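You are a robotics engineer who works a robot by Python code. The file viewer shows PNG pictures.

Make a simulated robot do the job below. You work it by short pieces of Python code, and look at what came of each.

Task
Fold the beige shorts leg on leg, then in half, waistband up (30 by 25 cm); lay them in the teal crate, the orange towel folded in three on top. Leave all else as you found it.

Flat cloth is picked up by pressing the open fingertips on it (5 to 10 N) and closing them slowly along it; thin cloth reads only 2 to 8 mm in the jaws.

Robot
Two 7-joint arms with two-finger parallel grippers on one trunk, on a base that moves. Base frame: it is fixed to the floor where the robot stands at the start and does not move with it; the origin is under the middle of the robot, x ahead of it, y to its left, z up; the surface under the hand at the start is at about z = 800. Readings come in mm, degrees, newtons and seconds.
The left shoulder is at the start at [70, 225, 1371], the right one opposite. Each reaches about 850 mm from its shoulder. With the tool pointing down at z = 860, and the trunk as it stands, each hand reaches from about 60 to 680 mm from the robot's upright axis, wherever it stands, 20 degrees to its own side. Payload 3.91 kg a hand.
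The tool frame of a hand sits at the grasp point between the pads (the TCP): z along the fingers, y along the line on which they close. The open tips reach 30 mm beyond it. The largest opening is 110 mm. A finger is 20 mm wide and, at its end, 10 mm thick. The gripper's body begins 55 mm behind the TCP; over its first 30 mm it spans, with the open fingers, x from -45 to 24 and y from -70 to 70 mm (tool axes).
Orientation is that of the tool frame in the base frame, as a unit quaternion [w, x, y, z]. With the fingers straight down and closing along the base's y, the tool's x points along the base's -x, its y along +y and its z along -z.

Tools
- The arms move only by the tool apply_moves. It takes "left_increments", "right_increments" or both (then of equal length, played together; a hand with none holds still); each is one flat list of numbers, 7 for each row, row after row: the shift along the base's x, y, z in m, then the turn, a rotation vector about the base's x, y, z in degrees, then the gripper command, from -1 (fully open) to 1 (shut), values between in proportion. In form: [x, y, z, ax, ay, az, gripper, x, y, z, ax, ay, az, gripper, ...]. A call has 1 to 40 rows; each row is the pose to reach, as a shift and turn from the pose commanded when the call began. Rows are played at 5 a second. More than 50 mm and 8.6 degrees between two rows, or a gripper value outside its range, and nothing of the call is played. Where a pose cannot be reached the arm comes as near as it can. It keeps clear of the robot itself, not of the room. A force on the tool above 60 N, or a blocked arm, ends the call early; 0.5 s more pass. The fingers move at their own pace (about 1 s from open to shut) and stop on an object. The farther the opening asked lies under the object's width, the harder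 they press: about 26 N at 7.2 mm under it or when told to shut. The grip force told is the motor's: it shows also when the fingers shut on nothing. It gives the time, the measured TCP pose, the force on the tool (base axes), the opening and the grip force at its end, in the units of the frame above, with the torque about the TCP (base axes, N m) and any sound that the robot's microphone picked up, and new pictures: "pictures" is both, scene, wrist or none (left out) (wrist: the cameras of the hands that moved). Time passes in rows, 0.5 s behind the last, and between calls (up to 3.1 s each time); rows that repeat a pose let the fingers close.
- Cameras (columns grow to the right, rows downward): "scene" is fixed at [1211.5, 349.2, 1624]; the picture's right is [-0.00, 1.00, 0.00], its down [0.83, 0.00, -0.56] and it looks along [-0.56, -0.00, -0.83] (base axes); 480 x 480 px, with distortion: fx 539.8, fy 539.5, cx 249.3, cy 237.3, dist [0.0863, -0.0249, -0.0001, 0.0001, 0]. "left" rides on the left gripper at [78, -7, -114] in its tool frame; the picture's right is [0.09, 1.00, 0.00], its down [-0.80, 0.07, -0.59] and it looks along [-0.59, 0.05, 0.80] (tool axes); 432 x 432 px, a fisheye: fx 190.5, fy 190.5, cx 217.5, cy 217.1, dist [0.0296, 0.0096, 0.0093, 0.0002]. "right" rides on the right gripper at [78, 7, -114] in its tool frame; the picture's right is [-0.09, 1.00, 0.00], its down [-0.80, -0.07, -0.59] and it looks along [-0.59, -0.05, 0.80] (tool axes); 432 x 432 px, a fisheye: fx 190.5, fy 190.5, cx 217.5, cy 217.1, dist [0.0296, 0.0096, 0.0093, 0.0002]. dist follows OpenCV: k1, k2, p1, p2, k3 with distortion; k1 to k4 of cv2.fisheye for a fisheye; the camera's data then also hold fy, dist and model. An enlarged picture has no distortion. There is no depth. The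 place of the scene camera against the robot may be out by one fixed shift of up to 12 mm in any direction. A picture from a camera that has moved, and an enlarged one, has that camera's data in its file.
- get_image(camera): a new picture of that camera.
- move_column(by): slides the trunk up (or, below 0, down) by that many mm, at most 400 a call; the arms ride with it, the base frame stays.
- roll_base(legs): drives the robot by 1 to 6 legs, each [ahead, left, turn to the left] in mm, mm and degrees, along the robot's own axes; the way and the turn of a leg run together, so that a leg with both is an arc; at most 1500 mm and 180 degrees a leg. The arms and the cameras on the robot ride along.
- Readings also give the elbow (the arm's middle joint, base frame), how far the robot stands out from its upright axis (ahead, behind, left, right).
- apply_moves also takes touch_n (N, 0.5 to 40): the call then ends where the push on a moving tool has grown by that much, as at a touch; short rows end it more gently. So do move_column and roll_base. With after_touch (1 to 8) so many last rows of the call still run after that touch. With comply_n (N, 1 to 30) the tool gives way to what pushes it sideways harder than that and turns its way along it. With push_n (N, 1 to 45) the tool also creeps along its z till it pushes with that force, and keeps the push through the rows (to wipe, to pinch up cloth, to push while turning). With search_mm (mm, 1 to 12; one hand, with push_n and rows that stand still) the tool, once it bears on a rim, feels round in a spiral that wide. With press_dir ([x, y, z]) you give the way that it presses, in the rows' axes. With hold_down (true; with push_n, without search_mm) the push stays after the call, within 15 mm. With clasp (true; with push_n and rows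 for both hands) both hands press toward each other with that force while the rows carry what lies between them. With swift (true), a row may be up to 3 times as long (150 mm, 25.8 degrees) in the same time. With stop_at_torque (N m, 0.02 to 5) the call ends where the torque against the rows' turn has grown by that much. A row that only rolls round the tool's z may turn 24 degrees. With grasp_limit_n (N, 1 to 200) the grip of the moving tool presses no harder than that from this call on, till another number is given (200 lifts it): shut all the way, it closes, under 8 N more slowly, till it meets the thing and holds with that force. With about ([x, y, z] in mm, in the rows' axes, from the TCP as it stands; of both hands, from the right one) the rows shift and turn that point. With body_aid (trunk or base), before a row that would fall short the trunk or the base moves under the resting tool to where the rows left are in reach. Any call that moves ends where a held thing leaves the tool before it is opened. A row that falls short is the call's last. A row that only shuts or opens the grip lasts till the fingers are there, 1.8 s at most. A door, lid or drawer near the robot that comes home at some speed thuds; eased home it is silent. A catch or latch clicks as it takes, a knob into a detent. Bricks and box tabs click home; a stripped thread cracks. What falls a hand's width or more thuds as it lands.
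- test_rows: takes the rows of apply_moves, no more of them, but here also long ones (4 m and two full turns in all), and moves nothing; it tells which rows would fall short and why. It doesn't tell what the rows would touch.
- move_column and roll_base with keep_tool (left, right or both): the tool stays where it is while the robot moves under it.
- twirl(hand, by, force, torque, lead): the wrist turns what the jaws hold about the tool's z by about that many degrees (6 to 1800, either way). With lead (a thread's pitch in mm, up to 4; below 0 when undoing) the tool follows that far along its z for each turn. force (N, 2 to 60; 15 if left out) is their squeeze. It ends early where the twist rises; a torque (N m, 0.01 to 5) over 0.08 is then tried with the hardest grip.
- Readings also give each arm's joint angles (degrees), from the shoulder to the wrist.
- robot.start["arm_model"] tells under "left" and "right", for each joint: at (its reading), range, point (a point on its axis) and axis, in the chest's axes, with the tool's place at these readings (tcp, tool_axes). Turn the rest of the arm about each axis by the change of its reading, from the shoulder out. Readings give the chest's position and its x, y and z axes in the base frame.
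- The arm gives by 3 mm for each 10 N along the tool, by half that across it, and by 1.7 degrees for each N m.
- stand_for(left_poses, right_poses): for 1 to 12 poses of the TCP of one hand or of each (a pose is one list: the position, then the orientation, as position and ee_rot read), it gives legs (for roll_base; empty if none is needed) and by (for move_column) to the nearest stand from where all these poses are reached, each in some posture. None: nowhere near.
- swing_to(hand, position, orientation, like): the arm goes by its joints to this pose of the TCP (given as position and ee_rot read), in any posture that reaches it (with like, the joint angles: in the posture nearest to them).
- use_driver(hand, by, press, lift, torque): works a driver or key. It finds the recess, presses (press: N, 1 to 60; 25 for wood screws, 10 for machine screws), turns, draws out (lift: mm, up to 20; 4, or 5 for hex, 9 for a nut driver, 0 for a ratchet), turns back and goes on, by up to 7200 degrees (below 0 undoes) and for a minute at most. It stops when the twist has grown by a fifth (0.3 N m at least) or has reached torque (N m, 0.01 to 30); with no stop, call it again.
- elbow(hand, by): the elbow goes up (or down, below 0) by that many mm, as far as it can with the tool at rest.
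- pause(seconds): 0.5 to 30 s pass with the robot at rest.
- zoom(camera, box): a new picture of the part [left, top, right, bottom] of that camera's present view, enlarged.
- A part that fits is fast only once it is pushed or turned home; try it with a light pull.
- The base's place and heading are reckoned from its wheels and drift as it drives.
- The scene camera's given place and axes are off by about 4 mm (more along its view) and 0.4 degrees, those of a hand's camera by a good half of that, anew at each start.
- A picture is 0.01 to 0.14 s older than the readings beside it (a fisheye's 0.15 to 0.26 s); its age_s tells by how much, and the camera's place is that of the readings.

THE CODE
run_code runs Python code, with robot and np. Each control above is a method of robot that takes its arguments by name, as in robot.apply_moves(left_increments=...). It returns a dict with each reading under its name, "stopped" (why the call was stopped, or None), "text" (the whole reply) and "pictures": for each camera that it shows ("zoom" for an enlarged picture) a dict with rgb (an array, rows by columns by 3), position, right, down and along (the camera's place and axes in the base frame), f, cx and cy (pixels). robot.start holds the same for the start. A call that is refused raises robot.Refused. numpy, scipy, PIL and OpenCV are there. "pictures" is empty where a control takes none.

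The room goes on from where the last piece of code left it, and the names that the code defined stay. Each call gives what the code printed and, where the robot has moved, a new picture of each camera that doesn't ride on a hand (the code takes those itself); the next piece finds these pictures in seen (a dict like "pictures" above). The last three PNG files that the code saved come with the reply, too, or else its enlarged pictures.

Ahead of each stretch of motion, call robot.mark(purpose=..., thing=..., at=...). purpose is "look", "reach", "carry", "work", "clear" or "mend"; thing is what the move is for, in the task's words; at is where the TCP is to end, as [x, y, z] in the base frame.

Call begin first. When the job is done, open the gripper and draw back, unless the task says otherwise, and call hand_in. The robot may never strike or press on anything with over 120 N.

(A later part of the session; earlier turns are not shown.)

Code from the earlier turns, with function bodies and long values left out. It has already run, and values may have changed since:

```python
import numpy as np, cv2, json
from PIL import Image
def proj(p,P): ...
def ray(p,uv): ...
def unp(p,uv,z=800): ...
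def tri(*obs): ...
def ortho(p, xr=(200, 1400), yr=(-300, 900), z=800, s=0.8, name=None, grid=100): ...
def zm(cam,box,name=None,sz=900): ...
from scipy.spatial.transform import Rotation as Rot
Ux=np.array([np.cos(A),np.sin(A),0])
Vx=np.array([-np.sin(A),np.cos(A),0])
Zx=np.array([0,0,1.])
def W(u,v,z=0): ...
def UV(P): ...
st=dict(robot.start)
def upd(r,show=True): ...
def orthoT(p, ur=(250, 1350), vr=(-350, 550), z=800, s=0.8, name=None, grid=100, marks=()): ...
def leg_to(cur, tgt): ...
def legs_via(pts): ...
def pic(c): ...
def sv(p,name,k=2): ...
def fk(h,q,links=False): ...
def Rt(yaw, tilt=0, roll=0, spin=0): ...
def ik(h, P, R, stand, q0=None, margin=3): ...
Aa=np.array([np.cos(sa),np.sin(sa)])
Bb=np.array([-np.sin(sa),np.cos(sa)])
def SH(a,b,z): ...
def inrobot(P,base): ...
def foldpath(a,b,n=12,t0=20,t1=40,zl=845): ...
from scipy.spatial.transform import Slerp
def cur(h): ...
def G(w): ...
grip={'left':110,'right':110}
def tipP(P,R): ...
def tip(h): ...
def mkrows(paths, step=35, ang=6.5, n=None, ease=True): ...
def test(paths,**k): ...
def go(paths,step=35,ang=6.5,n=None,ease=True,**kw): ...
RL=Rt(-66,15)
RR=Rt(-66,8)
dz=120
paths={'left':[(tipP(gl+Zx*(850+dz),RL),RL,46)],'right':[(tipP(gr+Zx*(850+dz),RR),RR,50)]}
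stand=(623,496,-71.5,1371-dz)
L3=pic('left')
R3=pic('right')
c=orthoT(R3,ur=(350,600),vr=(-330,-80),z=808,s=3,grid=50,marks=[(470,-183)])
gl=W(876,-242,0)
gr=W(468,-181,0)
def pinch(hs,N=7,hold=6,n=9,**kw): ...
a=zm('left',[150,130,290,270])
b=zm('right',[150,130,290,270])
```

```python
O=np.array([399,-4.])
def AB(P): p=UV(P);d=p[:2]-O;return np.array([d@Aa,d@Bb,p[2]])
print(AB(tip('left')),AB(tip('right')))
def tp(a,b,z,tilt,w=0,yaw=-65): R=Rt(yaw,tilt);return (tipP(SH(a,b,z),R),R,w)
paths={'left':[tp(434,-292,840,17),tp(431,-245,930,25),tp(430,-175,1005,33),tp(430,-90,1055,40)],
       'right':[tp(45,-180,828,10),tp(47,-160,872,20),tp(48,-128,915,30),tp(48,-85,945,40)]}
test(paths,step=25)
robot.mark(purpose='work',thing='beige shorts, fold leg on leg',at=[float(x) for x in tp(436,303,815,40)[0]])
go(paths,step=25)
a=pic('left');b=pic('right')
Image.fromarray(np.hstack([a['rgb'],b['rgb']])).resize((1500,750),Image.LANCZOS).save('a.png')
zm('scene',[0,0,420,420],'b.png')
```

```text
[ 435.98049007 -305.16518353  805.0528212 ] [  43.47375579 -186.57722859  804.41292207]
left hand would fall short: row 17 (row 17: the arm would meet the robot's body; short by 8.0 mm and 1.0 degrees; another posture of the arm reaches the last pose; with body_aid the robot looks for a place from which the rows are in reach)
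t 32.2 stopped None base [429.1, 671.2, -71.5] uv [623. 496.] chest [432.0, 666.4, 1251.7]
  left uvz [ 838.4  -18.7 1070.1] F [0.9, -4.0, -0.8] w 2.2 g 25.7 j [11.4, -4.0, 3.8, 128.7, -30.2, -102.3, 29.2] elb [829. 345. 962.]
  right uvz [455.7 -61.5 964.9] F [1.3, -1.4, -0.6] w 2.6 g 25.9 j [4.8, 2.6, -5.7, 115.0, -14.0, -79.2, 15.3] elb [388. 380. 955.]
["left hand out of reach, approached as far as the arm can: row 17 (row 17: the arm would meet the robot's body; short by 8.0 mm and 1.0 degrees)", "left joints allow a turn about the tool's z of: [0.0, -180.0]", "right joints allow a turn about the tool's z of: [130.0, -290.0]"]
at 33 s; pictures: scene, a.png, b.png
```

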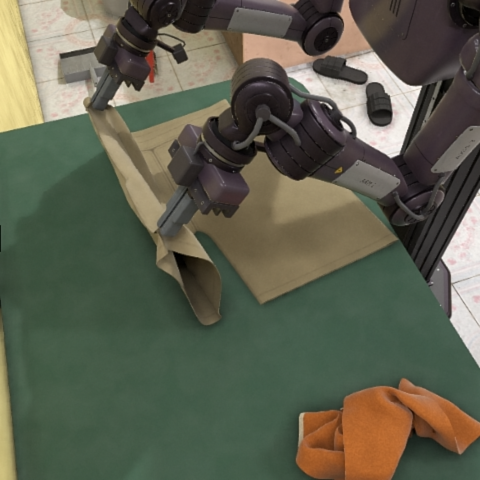

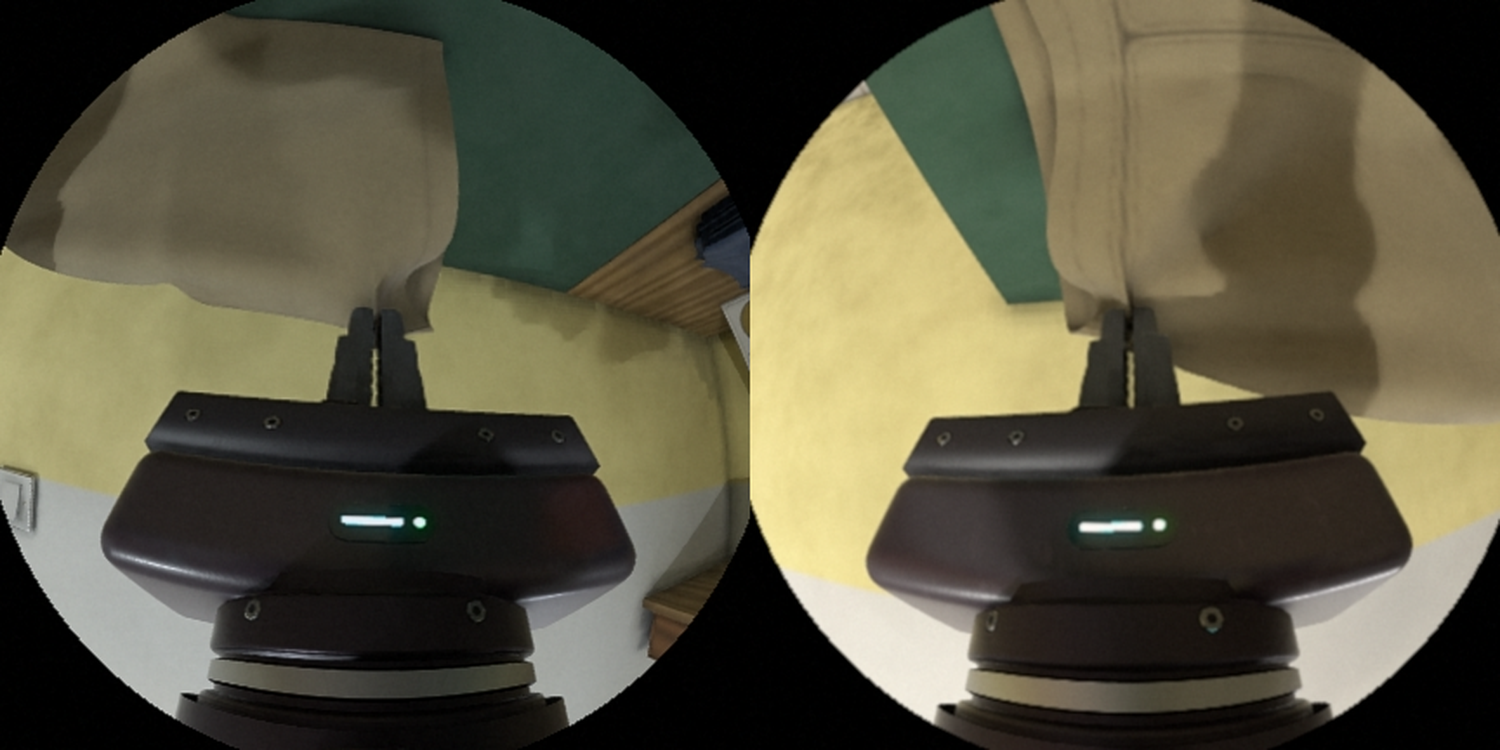

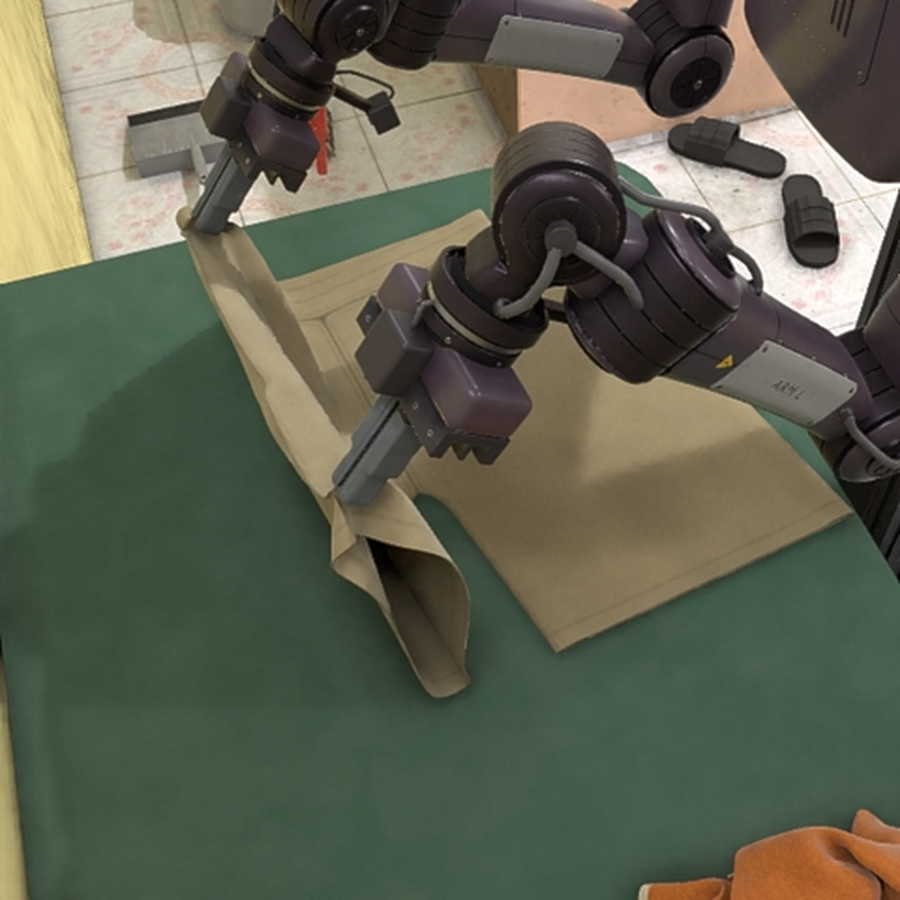

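```python
b0=UV(st['robot x, y, heading'][:2])
t=b0+185*Bb
upd(robot.roll_base(legs=legs_via([(t[0],t[1],st['robot x, y, heading'][2])])))
print(AB(tip('left')),AB(tip('right')))
zm('scene',[60,0,480,420],'b.png')
paths={'left':[tp(431,180,1010,40),tp(433,250,935,40),tp(435,292,865,40),tp(436,302,828,40)],
       'right':[tp(47,135,915,40),tp(46,162,880,40),tp(45,180,848,40),tp(45,186,832,40)]}
test(paths,step=25)
```

```text
t 37.1 stopped None base [347.7, 835.5, -71.3] uv [600. 678.] chest [347.9, 831.6, 1251.6]
  left uvz [ 811.9  164.5 1069.8] F [-1.0, -2.7, -0.4] w 2.2 g 26.0 j [11.4, -3.9, 3.8, 128.6, -30.1, -102.2, 29.1] elb [803. 528. 962.]
  right uvz [429.3 121.8 964.7] F [0.1, -1.0, 0.8] w 2.6 g 26.1 j [4.9, 2.6, -5.8, 114.9, -14.0, -79.2, 15.3] elb [361. 563. 955.]
[ 431.787021     91.25903974 1046.46297385] [ 46.55883501 101.28448342 941.63232632]
left hand would fall short: row 6, 7, 8, 9, 10, 11, 12, 13, 14, 15, 16 (row 6: the arm would meet the robot's body; short by 6.0 mm and 0.0 degrees; another posture of the arm reaches the last pose; with body_aid the robot looks for a place from which the rows are in reach)
at 38 s; pictures: scene, b.png
```

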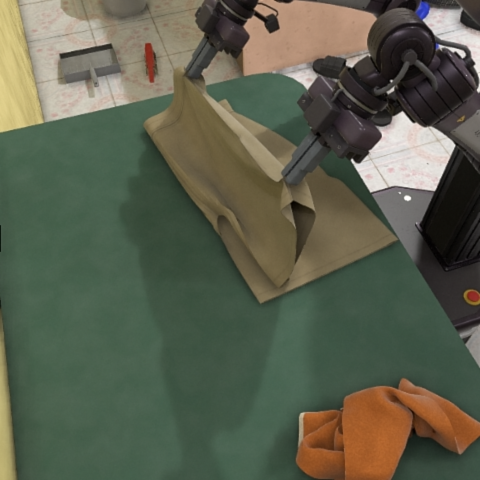

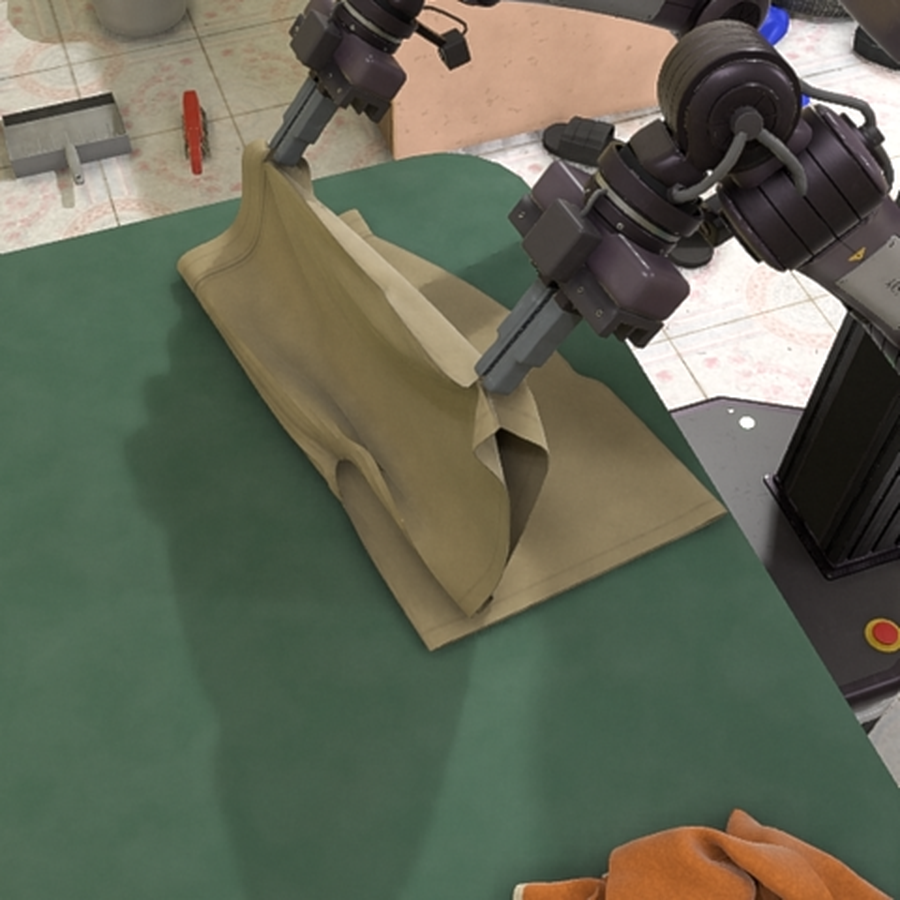

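```python
S4=zm('scene',[200,160,400,360],'b.png')
for z in (806,820,840): print(AB(unp(seen['scene'],(60+470*420/900,612*420/900),z)).round())
def lay(tl=40):
    return {'left':[tp(434,60,1045,tl),tp(434,75,1015,tl),tp(434,170,975,tl),tp(435,245,915,tl),tp(436,292,858,tl),tp(436,303,828,tl)],
       'right':[tp(46,95,940,tl),tp(46,105,930,tl),tp(46,138,900,tl),tp(45,164,872,tl),tp(45,180,846,tl),tp(45,186,832,tl)]}
paths=lay();test(paths,step=25)
p2={h:[(P-Zx*130,R,w) for P,R,w in v] for h,v in paths.items()}
test(p2,step=25)
```

```text
[463.  73. 806.]
[470.  68. 820.]
[479.  62. 840.]
every row is in reach
every row is in reach
at 38 s; pictures: scene, b.png
```

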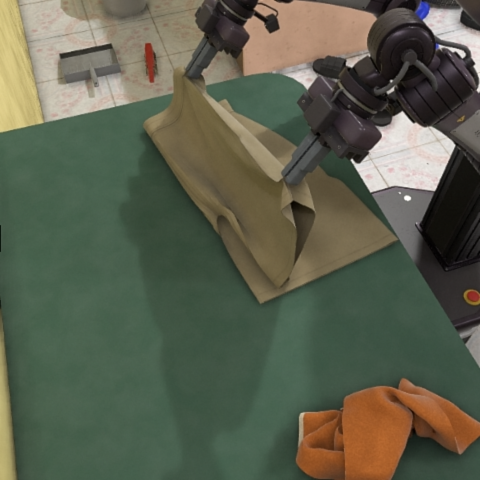

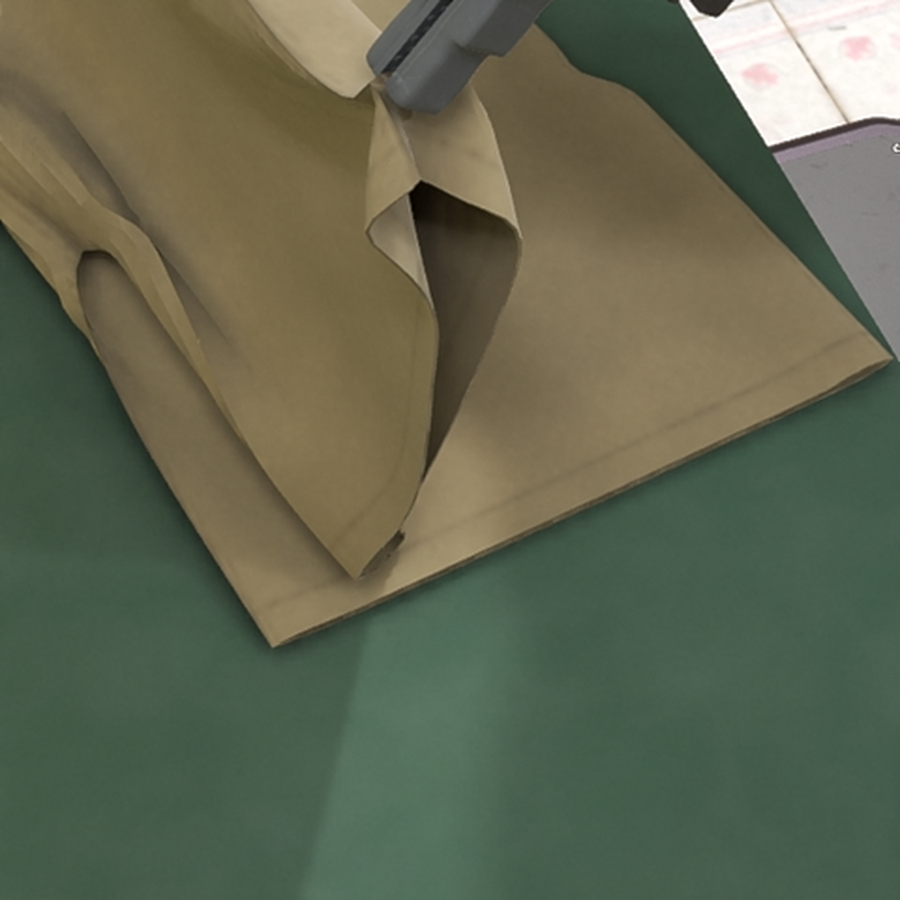

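```python
def gated(paths,step=35,ang=6.5,**kw):
    r=robot.test_rows(**mkrows(paths,step,ang))
    if 'every row is in reach' not in r['text']:
        print('NOT RUN:',r['text']);return None
    return go(paths,step,ang,**kw)
tl=40
paths={'left':[tp(435,48,1080,tl),tp(436,42,1065,tl),tp(436,70,1030,tl),tp(436,170,975,tl),tp(436,245,915,tl),tp(436,290,860,tl),tp(436,301,832,tl)],
       'right':[tp(47,85,950,tl),tp(47,85,948,tl),tp(46,100,935,tl),tp(46,138,900,tl),tp(45,164,872,tl),tp(45,179,848,tl),tp(45,184,835,tl)]}
r=gated(paths,step=24)
if r:
    zm('scene',[130,70,430,370],'b.png')
    a=pic('left');b=pic('right')
    Image.fromarray(np.hstack([a['rgb'],b['rgb']])).resize((1500,750),Image.LANCZOS).save('a.png')
```

```text
NOT RUN: left hand would fall short: row 1, 2, 3, 4 (row 1: the arm would meet the robot's body; short by 11.0 mm and 0.0 degrees; another posture of the arm reaches the last pose; with body_aid the robot looks for a place from which the rows are in reach)
at 38 s; pictures: scene
```

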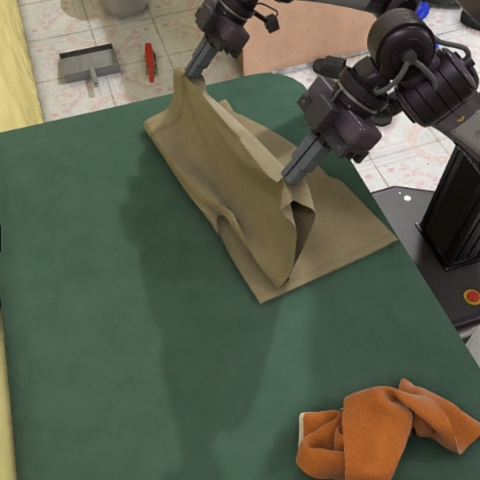

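```python
paths['left'][0]=tp(435,48,1080,53);paths['left'][1]=tp(436,42,1065,52);paths['left'][2]=tp(436,70,1030,47)
r=gated(paths,step=24)
if r:
    zm('scene',[130,70,430,370],'b.png')
    a=pic('left');b=pic('right')
    Image.fromarray(np.hstack([a['rgb'],b['rgb']])).resize((1500,750),Image.LANCZOS).save('a.png')
```

```text
t 43.5 stopped None base [347.7, 835.5, -71.3] uv [600. 678.] chest [348.0, 831.9, 1252.5]
  left uvz [786.  373.1 856.1] F [-3.9, -6.2, 1.2] w 2.3 g 25.7 j [88.4, 39.2, -146.0, 137.5, -37.6, -79.3, 172.3] elb [1003.  367. 1230.]
  right uvz [418.6 205.7 857.8] F [3.9, 2.8, -0.4] w 2.6 g 26.0 j [-16.8, 13.6, -10.0, 118.6, -6.2, -59.4, 17.1] elb [306. 674. 967.]
["left joints allow a turn about the tool's z of: [360.0, 0.0]", "right joints allow a turn about the tool's z of: [50.0, -310.0]"]
at 44 s; pictures: scene, b.png, a.png
```

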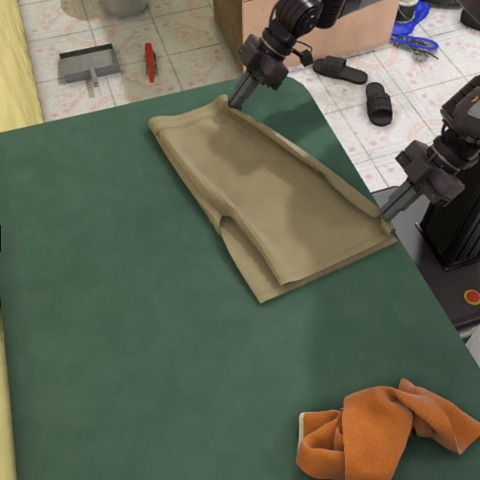

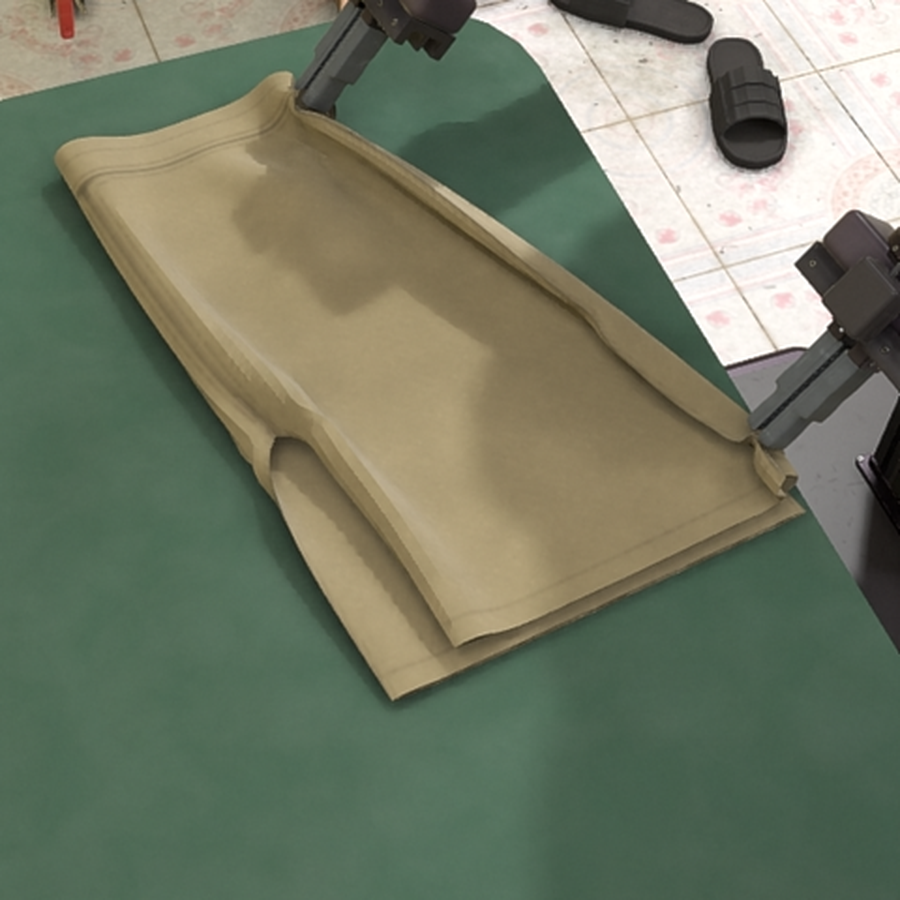

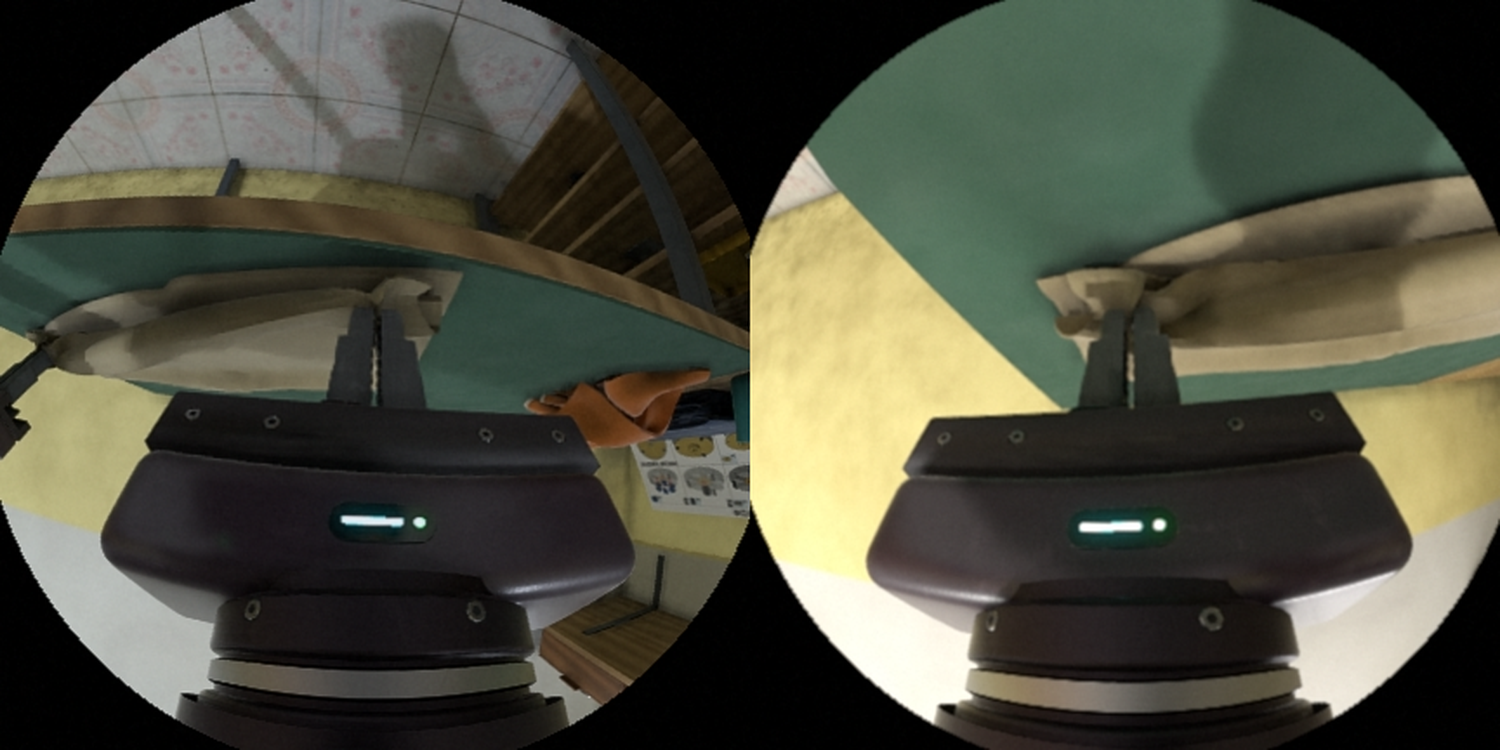

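```python
S5=seen['scene']
zm('scene',[290,150,420,280],'a.png');zm('scene',[140,80,290,230],'b.png')
def orthoS(p,ar=(-60,560),br=(-80,400),z=808,s=1.6,name=None,grid=50,marks=()):
    Wd=int((ar[1]-ar[0])*s);H=int((br[1]-br[0])*s)
    i,j=np.meshgrid(np.arange(Wd),np.arange(H));a=ar[1]-i/s;b=br[0]+j/s
    u=O[0]+a*Aa[0]+b*Bb[0];v=O[1]+a*Aa[1]+b*Bb[1]
    P=u[...,None]*Ux+v[...,None]*Vx+z*Zx;uv=proj(p,P).astype(np.float32)
    im=cv2.remap(np.ascontiguousarray(p['rgb']),uv[...,0],uv[...,1],cv2.INTER_CUBIC);ov=im.copy()
    for x in range(int(np.ceil(ar[0]/grid)*grid),ar[1],grid): c=int((ar[1]-x)*s);cv2.line(ov,(c,0),(c,H),(255,255,255),1);cv2.putText(im,str(x),(c+2,12),0,0.4,(255,255,0),1)
    for y in range(int(np.ceil(br[0]/grid)*grid),br[1],grid): c=int((y-br[0])*s);cv2.line(ov,(0,c),(Wd,c),(255,255,255),1);cv2.putText(im,str(y),(2,c-2),0,0.4,(255,255,0),1)
    im=cv2.addWeighted(im,0.8,ov,0.2,0)
    for m in marks: cv2.circle(im,(int((ar[1]-m[0])*s),int((m[1]-br[0])*s)),3,(255,0,0),-1)
    if name: Image.fromarray(im).save(name)
    return im
orthoS(zm('scene',[130,70,430,370]),name='c.png')
```

```text
at 44 s; pictures: a.png, b.png, c.png
```

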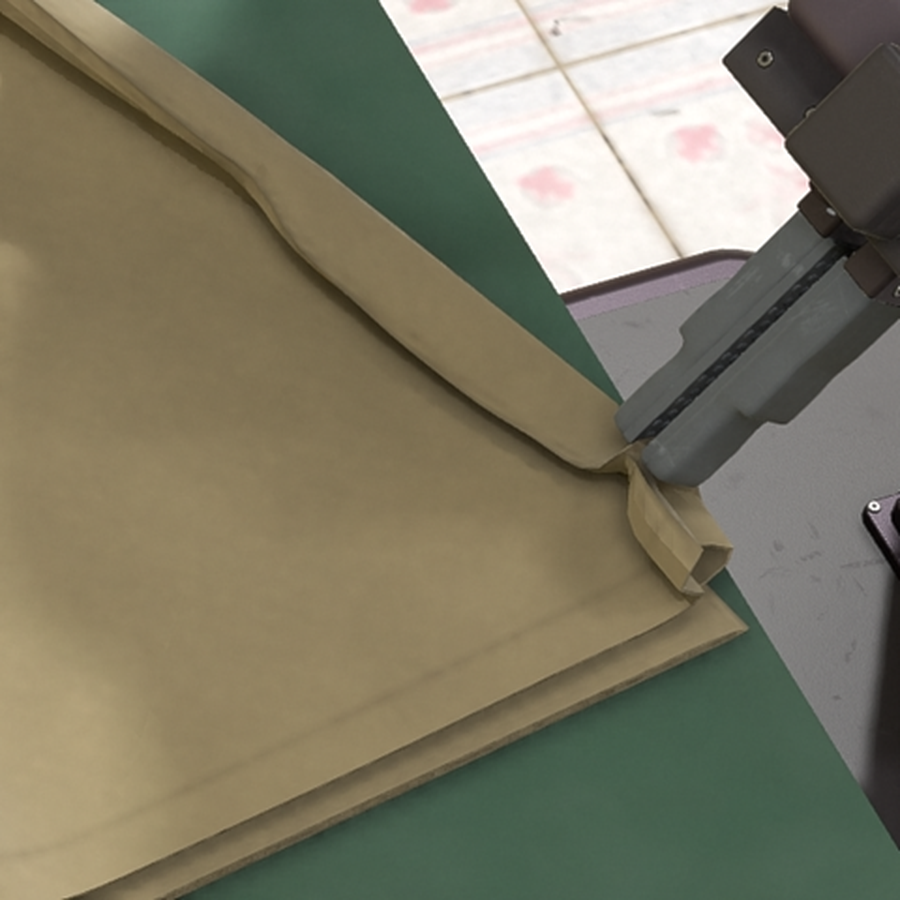

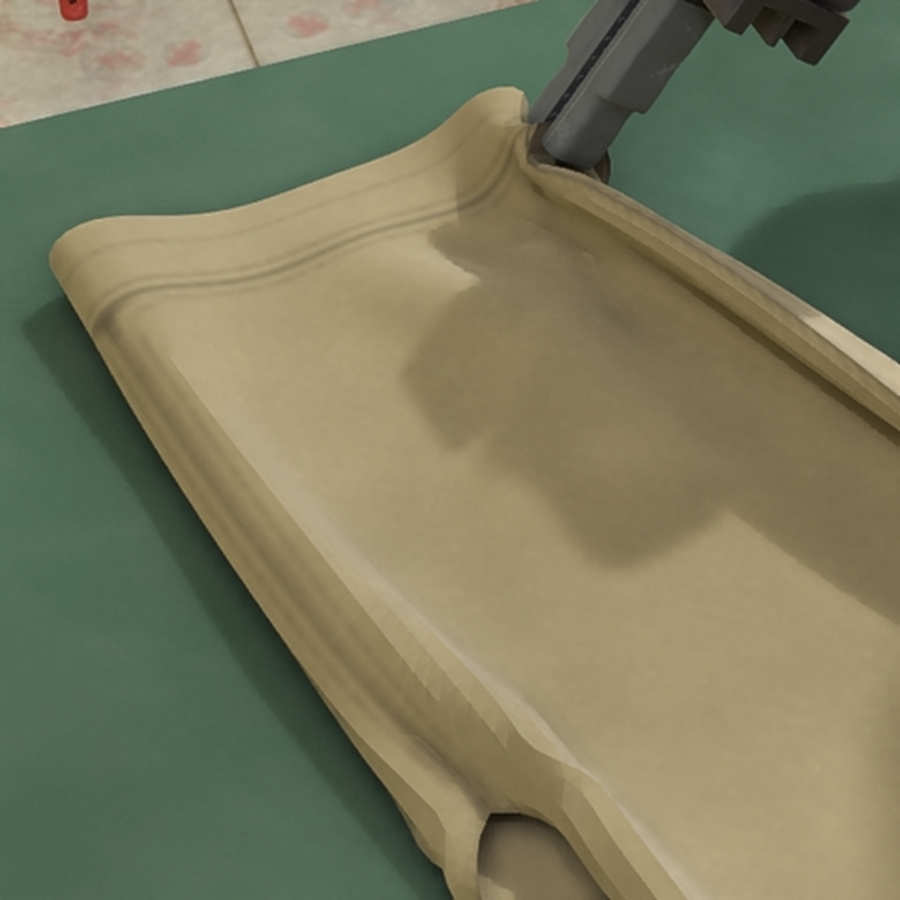

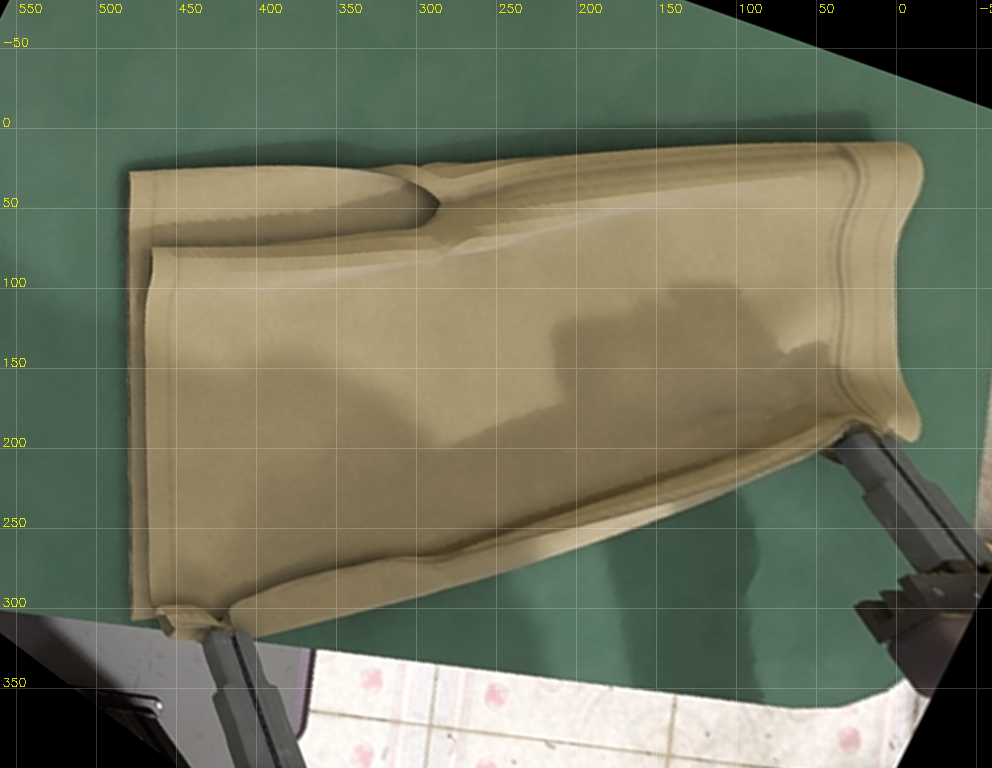

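```python
up={'left':[tp(434,270,875,40),tp(434,200,950,42),tp(435,105,1028,48),tp(436,20,1068,55)],
    'right':[tp(48,170,858,40),tp(49,142,892,40),tp(50,105,928,40),tp(50,70,950,40)]}
down={'left':[tp(437,22,1040,55),tp(437,65,1010,55),tp(437,150,960,58),tp(437,218,902,65),tp(437,255,848,72)],
    'right':[tp(50,75,942,40),tp(50,95,928,40),tp(50,130,895,42),tp(50,158,865,45),tp(50,174,840,48)]}
test(up,step=26)
test({h:up[h]+down[h] for h in up},step=26)
```

```text
every row is in reach
left hand would fall short: row 26 (row 26: joint 3, 5 at its end (1 is at the shoulder); short by 15.0 mm and 1.0 degrees; another posture of the arm reaches the last pose; with body_aid the robot looks for a place from which the rows are in reach)
at 44 s; pictures: scene
```

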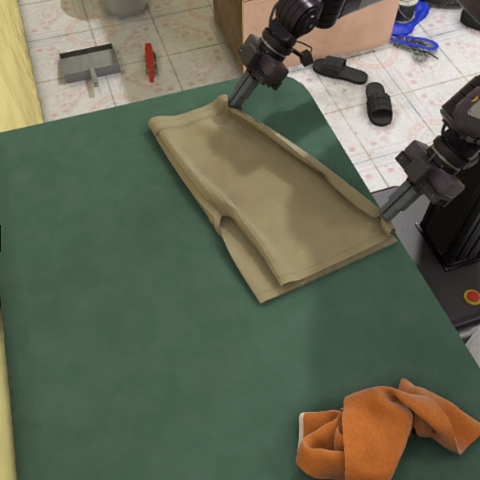

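```python
robot.mark(purpose='mend',thing='beige shorts, top leg laid 4 cm off',at=[float(x) for x in down['left'][-1][0]])
gated(up,step=26)
p=zm('scene',[130,70,430,370],'b.png');orthoS(p,name='c.png')
test(down,step=24)
```

```text
t 47.8 stopped None base [347.7, 835.5, -71.3] uv [600. 678.] chest [349.5, 830.6, 1252.0]
  left uvz [ 827.3   99.3 1083.7] F [-1.1, -2.7, -0.6] w 2.2 g 26.0 j [81.6, 61.0, -78.9, 119.6, -62.7, -49.4, 138.7] elb [1076.  444. 1232.]
  right uvz [436.2  88.9 973.7] F [1.0, -0.4, 0.4] w 2.6 g 25.9 j [11.1, 1.6, -6.1, 109.0, -13.4, -79.2, 14.7] elb [367. 532. 962.]
["left joints allow a turn about the tool's z of: [330.0, -40.0]", "right joints allow a turn about the tool's z of: [120.0, -290.0]"]
every row is in reach
at 49 s; pictures: scene, b.png, c.png
```

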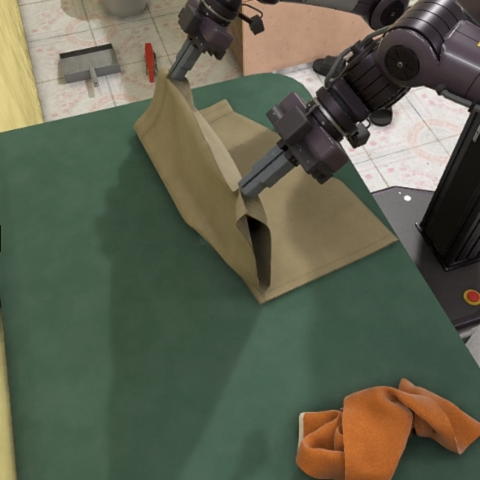

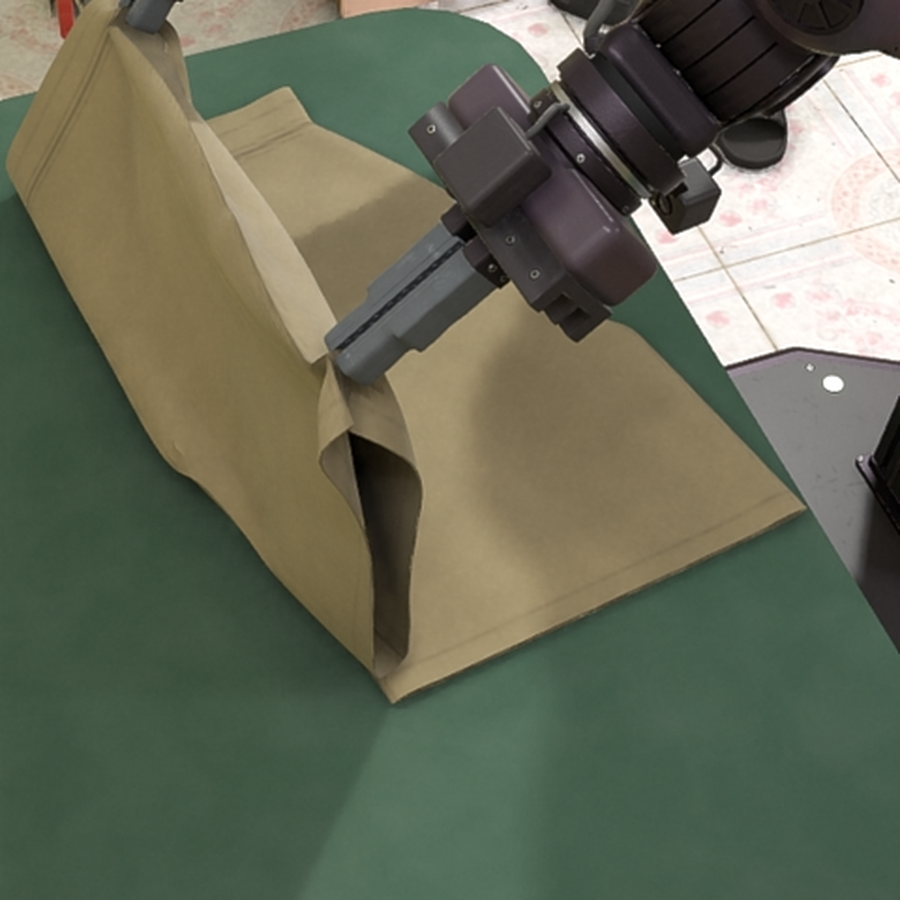

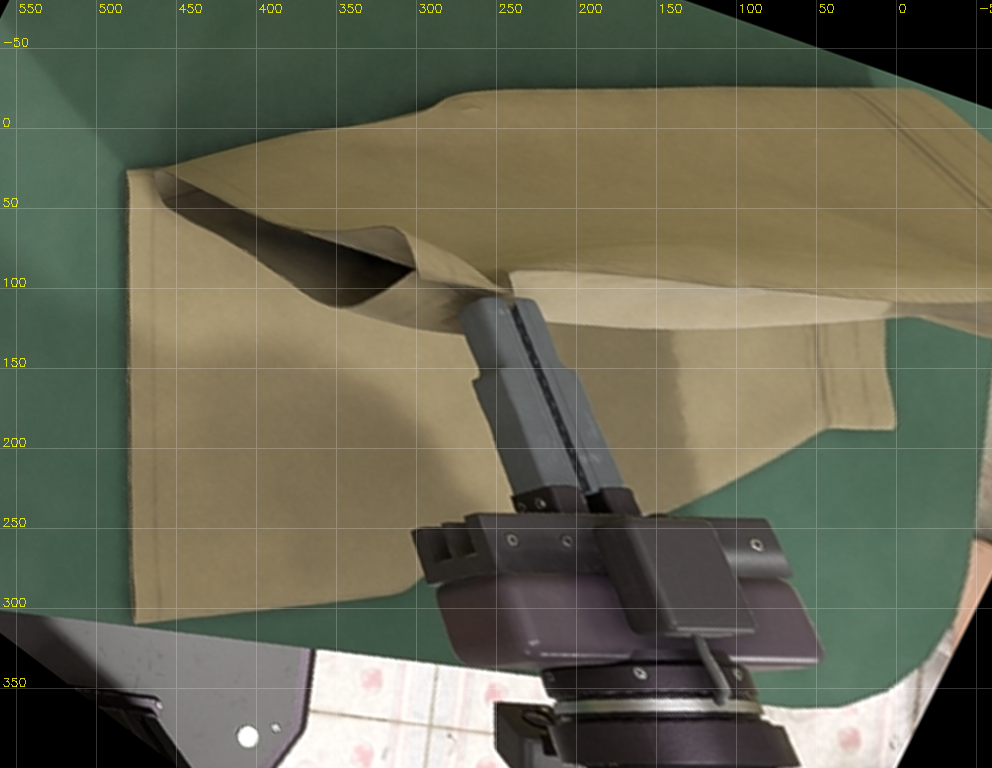

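```python
down['right'][-2]=tp(50,158,865,50);down['right'][-1]=tp(50,174,840,57)
robot.mark(purpose='work',thing='beige shorts, fold leg on leg',at=[float(x) for x in down['left'][-1][0]])
r=gated(down,step=22)
print(AB(tip('left')),AB(tip('right')))
p=zm('scene',[130,70,430,370],'b.png');orthoS(p,name='c.png')
```

```text
t 55.9 stopped None base [347.6, 835.5, -71.3] uv [599. 678.] chest [347.3, 833.9, 1250.9]
  left uvz [793.4 338.9 857.8] F [0.2, -5.3, -1.0] w 2.2 g 26.3 j [-18.5, 45.4, -65.4, 119.1, 74.0, -13.0, 18.9] elb [1025.  669. 1037.]
  right uvz [420.5 201.7 856.2] F [0.4, -2.4, 0.1] w 2.6 g 25.8 j [-21.4, 21.0, -18.0, 116.7, 10.9, -35.4, 13.6] elb [272. 694. 981.]
["left joints allow a turn about the tool's z of: [190.0, -160.0]", "right joints allow a turn about the tool's z of: [80.0, -230.0]"]
[436.7821525  256.87317831 848.54991301] [ 48.64520651 175.6605241  839.79503636]
at 56 s; pictures: scene, b.png, c.png
```

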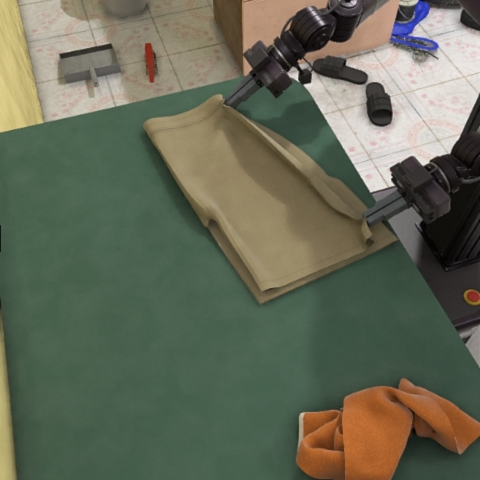

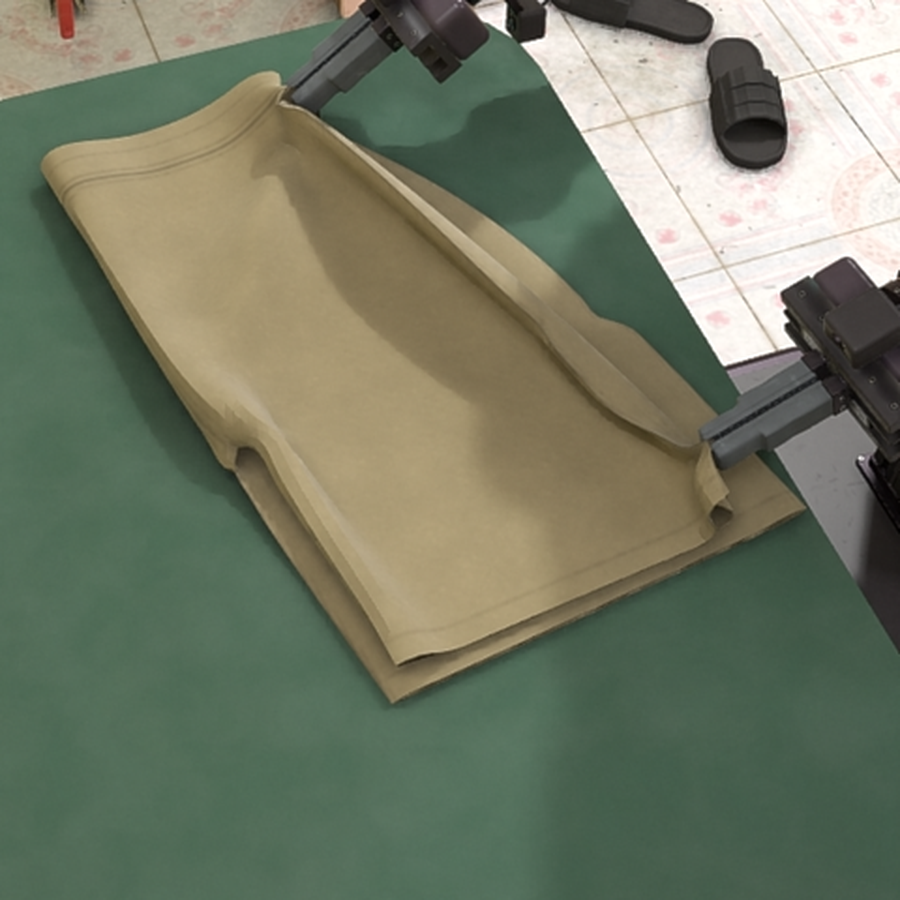

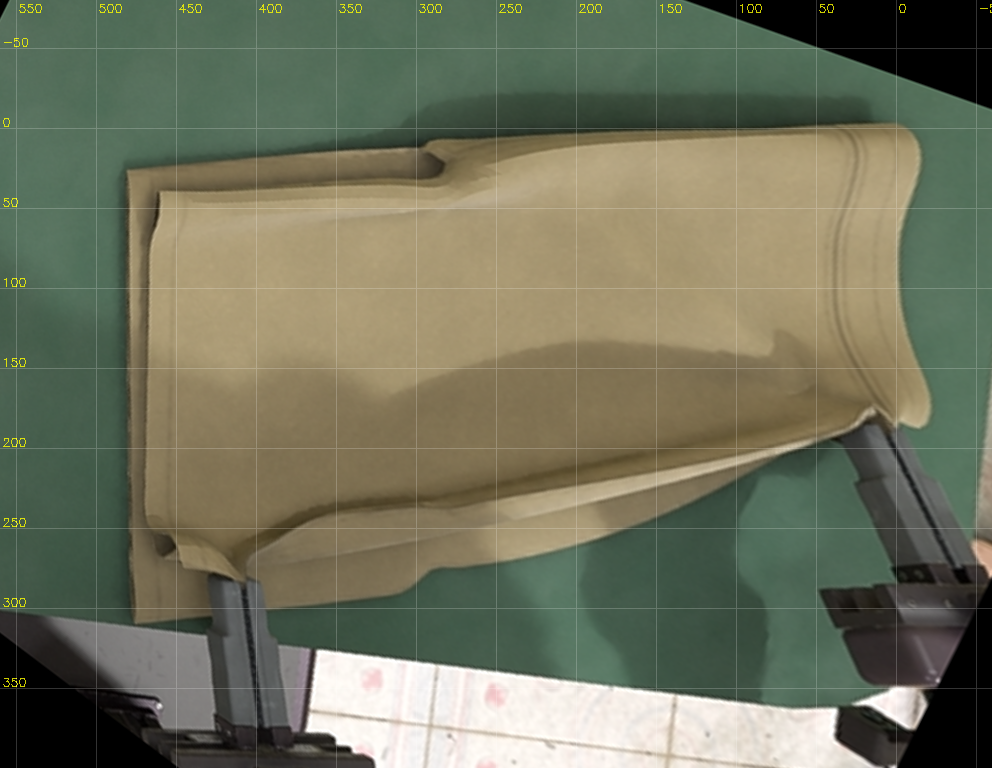

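```python
p1={'left':[tp(438,277,830,82)],'right':[tp(49,183,830,57)]}
r=gated(p1,step=15)
robot.mark(purpose='clear',thing='beige shorts',at=[float(x) for x in tp(438,330,900,55)[0]])
p2={'left':[tp(438,279,830,82,24),tp(438,315,842,78,36),tp(438,325,900,55,46)],'right':[tp(49,185,830,57,24),tp(49,220,850,52,36),tp(49,230,900,35,46)]}
if r: r=gated(p2,step=22)
p=zm('scene',[130,70,430,370],'b.png');orthoS(p,name='c.png')
```

```text
t 57.3 stopped None base [347.7, 835.5, -71.3] uv [600. 678.] chest [347.3, 834.0, 1251.7]
  left uvz [790.5 359.5 835.2] F [-1.3, -6.7, 0.0] w 2.3 g 25.6 j [-25.1, 37.5, -60.5, 107.5, 73.8, 4.7, 23.9] elb [ 992.  703. 1023.]
  right uvz [420.1 209.1 846. ] F [1.4, -1.4, 0.2] w 2.6 g 26.0 j [-22.8, 21.2, -18.0, 115.9, 10.8, -33.1, 14.3] elb [271. 701. 985.]
["left joints allow a turn about the tool's z of: [190.0, -180.0]", "right joints allow a turn about the tool's z of: [80.0, -230.0]"]
NOT RUN: left hand would fall short: row 9 (row 9: the arm would meet the robot's body; short by 10.0 mm and 4.0 degrees; the last pose is in reach with the trunk moved by 50.0 mm; with body_aid the robot looks for a place from which the rows are in reach)
at 57 s; pictures: scene, b.png, c.png
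```

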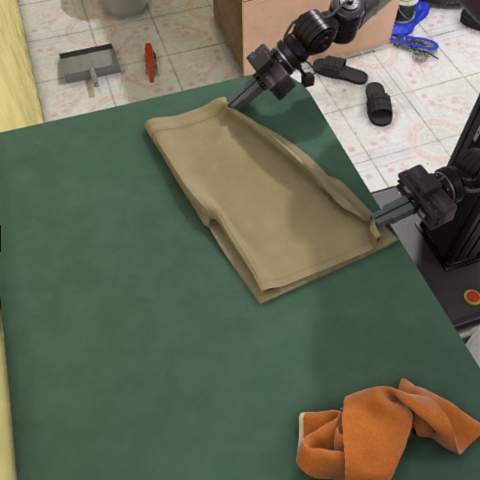

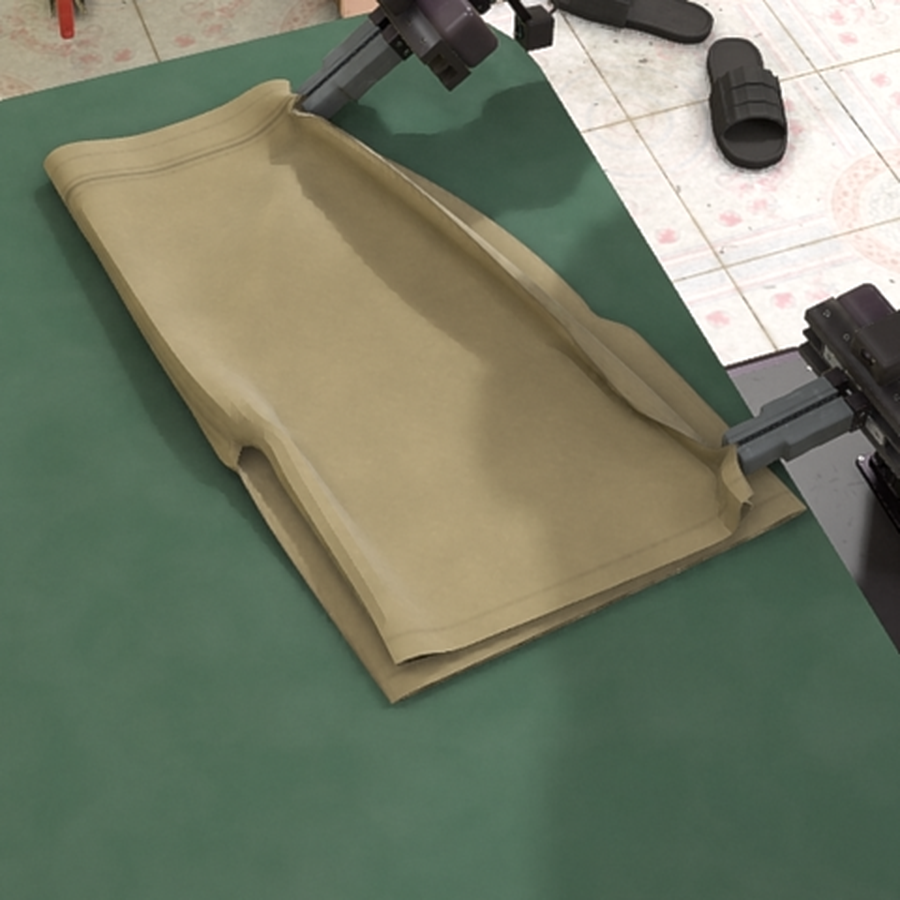

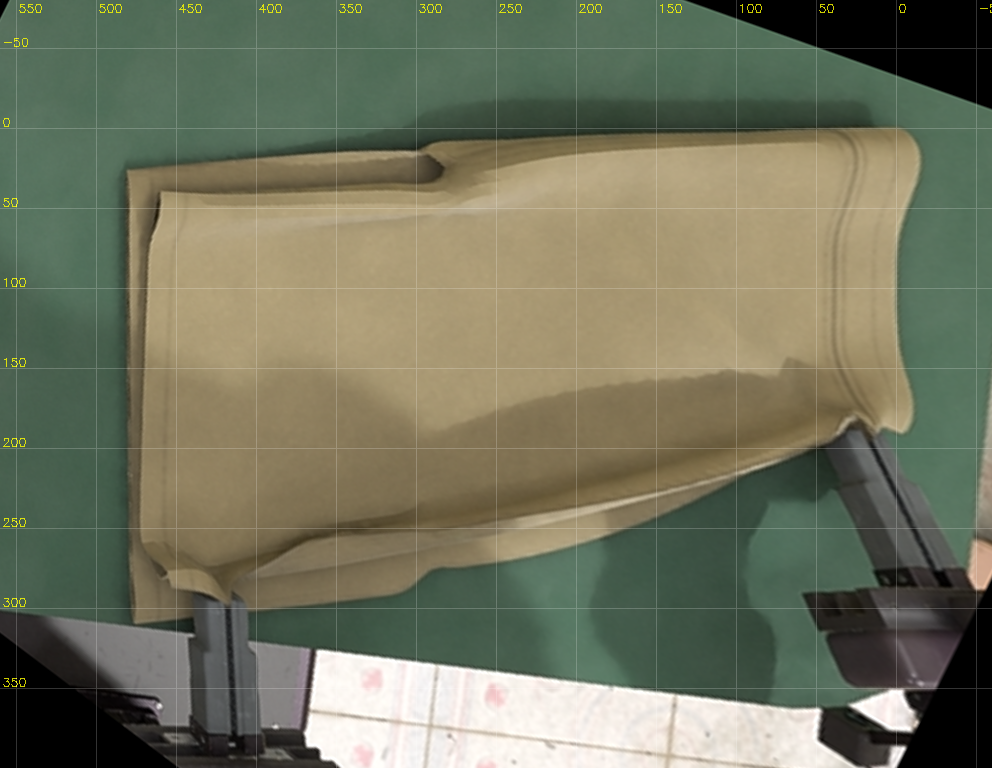

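```python
p2={'left':[tp(438,279,830,82,24),tp(438,315,845,76,40)],'right':[tp(49,185,830,57,24),tp(49,222,850,52,40)]}
r=gated(p2,step=22)
if r: upd(robot.move_column(by=90))
p=zm('scene',[130,70,430,370],'b.png');orthoS(p,name='c.png')
```

```text
t 59.4 stopped None base [347.7, 835.5, -71.3] uv [600. 678.] chest [347.2, 834.1, 1251.0]
  left uvz [787.4 395.4 850.2] F [2.8, -4.2, -1.0] w 40.1 g 0.0 j [-37.5, 37.2, -53.7, 116.9, 69.2, 5.6, 16.6] elb [ 993.  748. 1047.]
  right uvz [414.3 244.4 867.9] F [-1.0, -3.5, 0.2] w 39.6 g 0.0 j [-28.8, 23.5, -16.0, 125.2, 10.4, -41.0, 14.8] elb [259. 726. 999.]
["left joints allow a turn about the tool's z of: [190.0, -160.0]", "right joints allow a turn about the tool's z of: [80.0, -230.0]"]
t 61.1 stopped None base [347.6, 835.5, -71.3] uv [599. 678.] chest [347.1, 834.1, 1341.5]
  left uvz [787.1 394.8 940.2] F [-0.9, -2.2, -1.2] w 40.1 g 0.1 j [-37.5, 37.1, -53.5, 116.8, 69.0, 5.6, 16.6] elb [ 992.  748. 1137.]
  right uvz [414.3 244.5 957.2] F [-0.9, -2.5, -0.4] w 39.6 g 0.1 j [-28.7, 24.0, -16.3, 125.0, 10.7, -40.9, 15.1] elb [ 257.  725. 1090.]
at 61 s; pictures: scene, b.png, c.png
```

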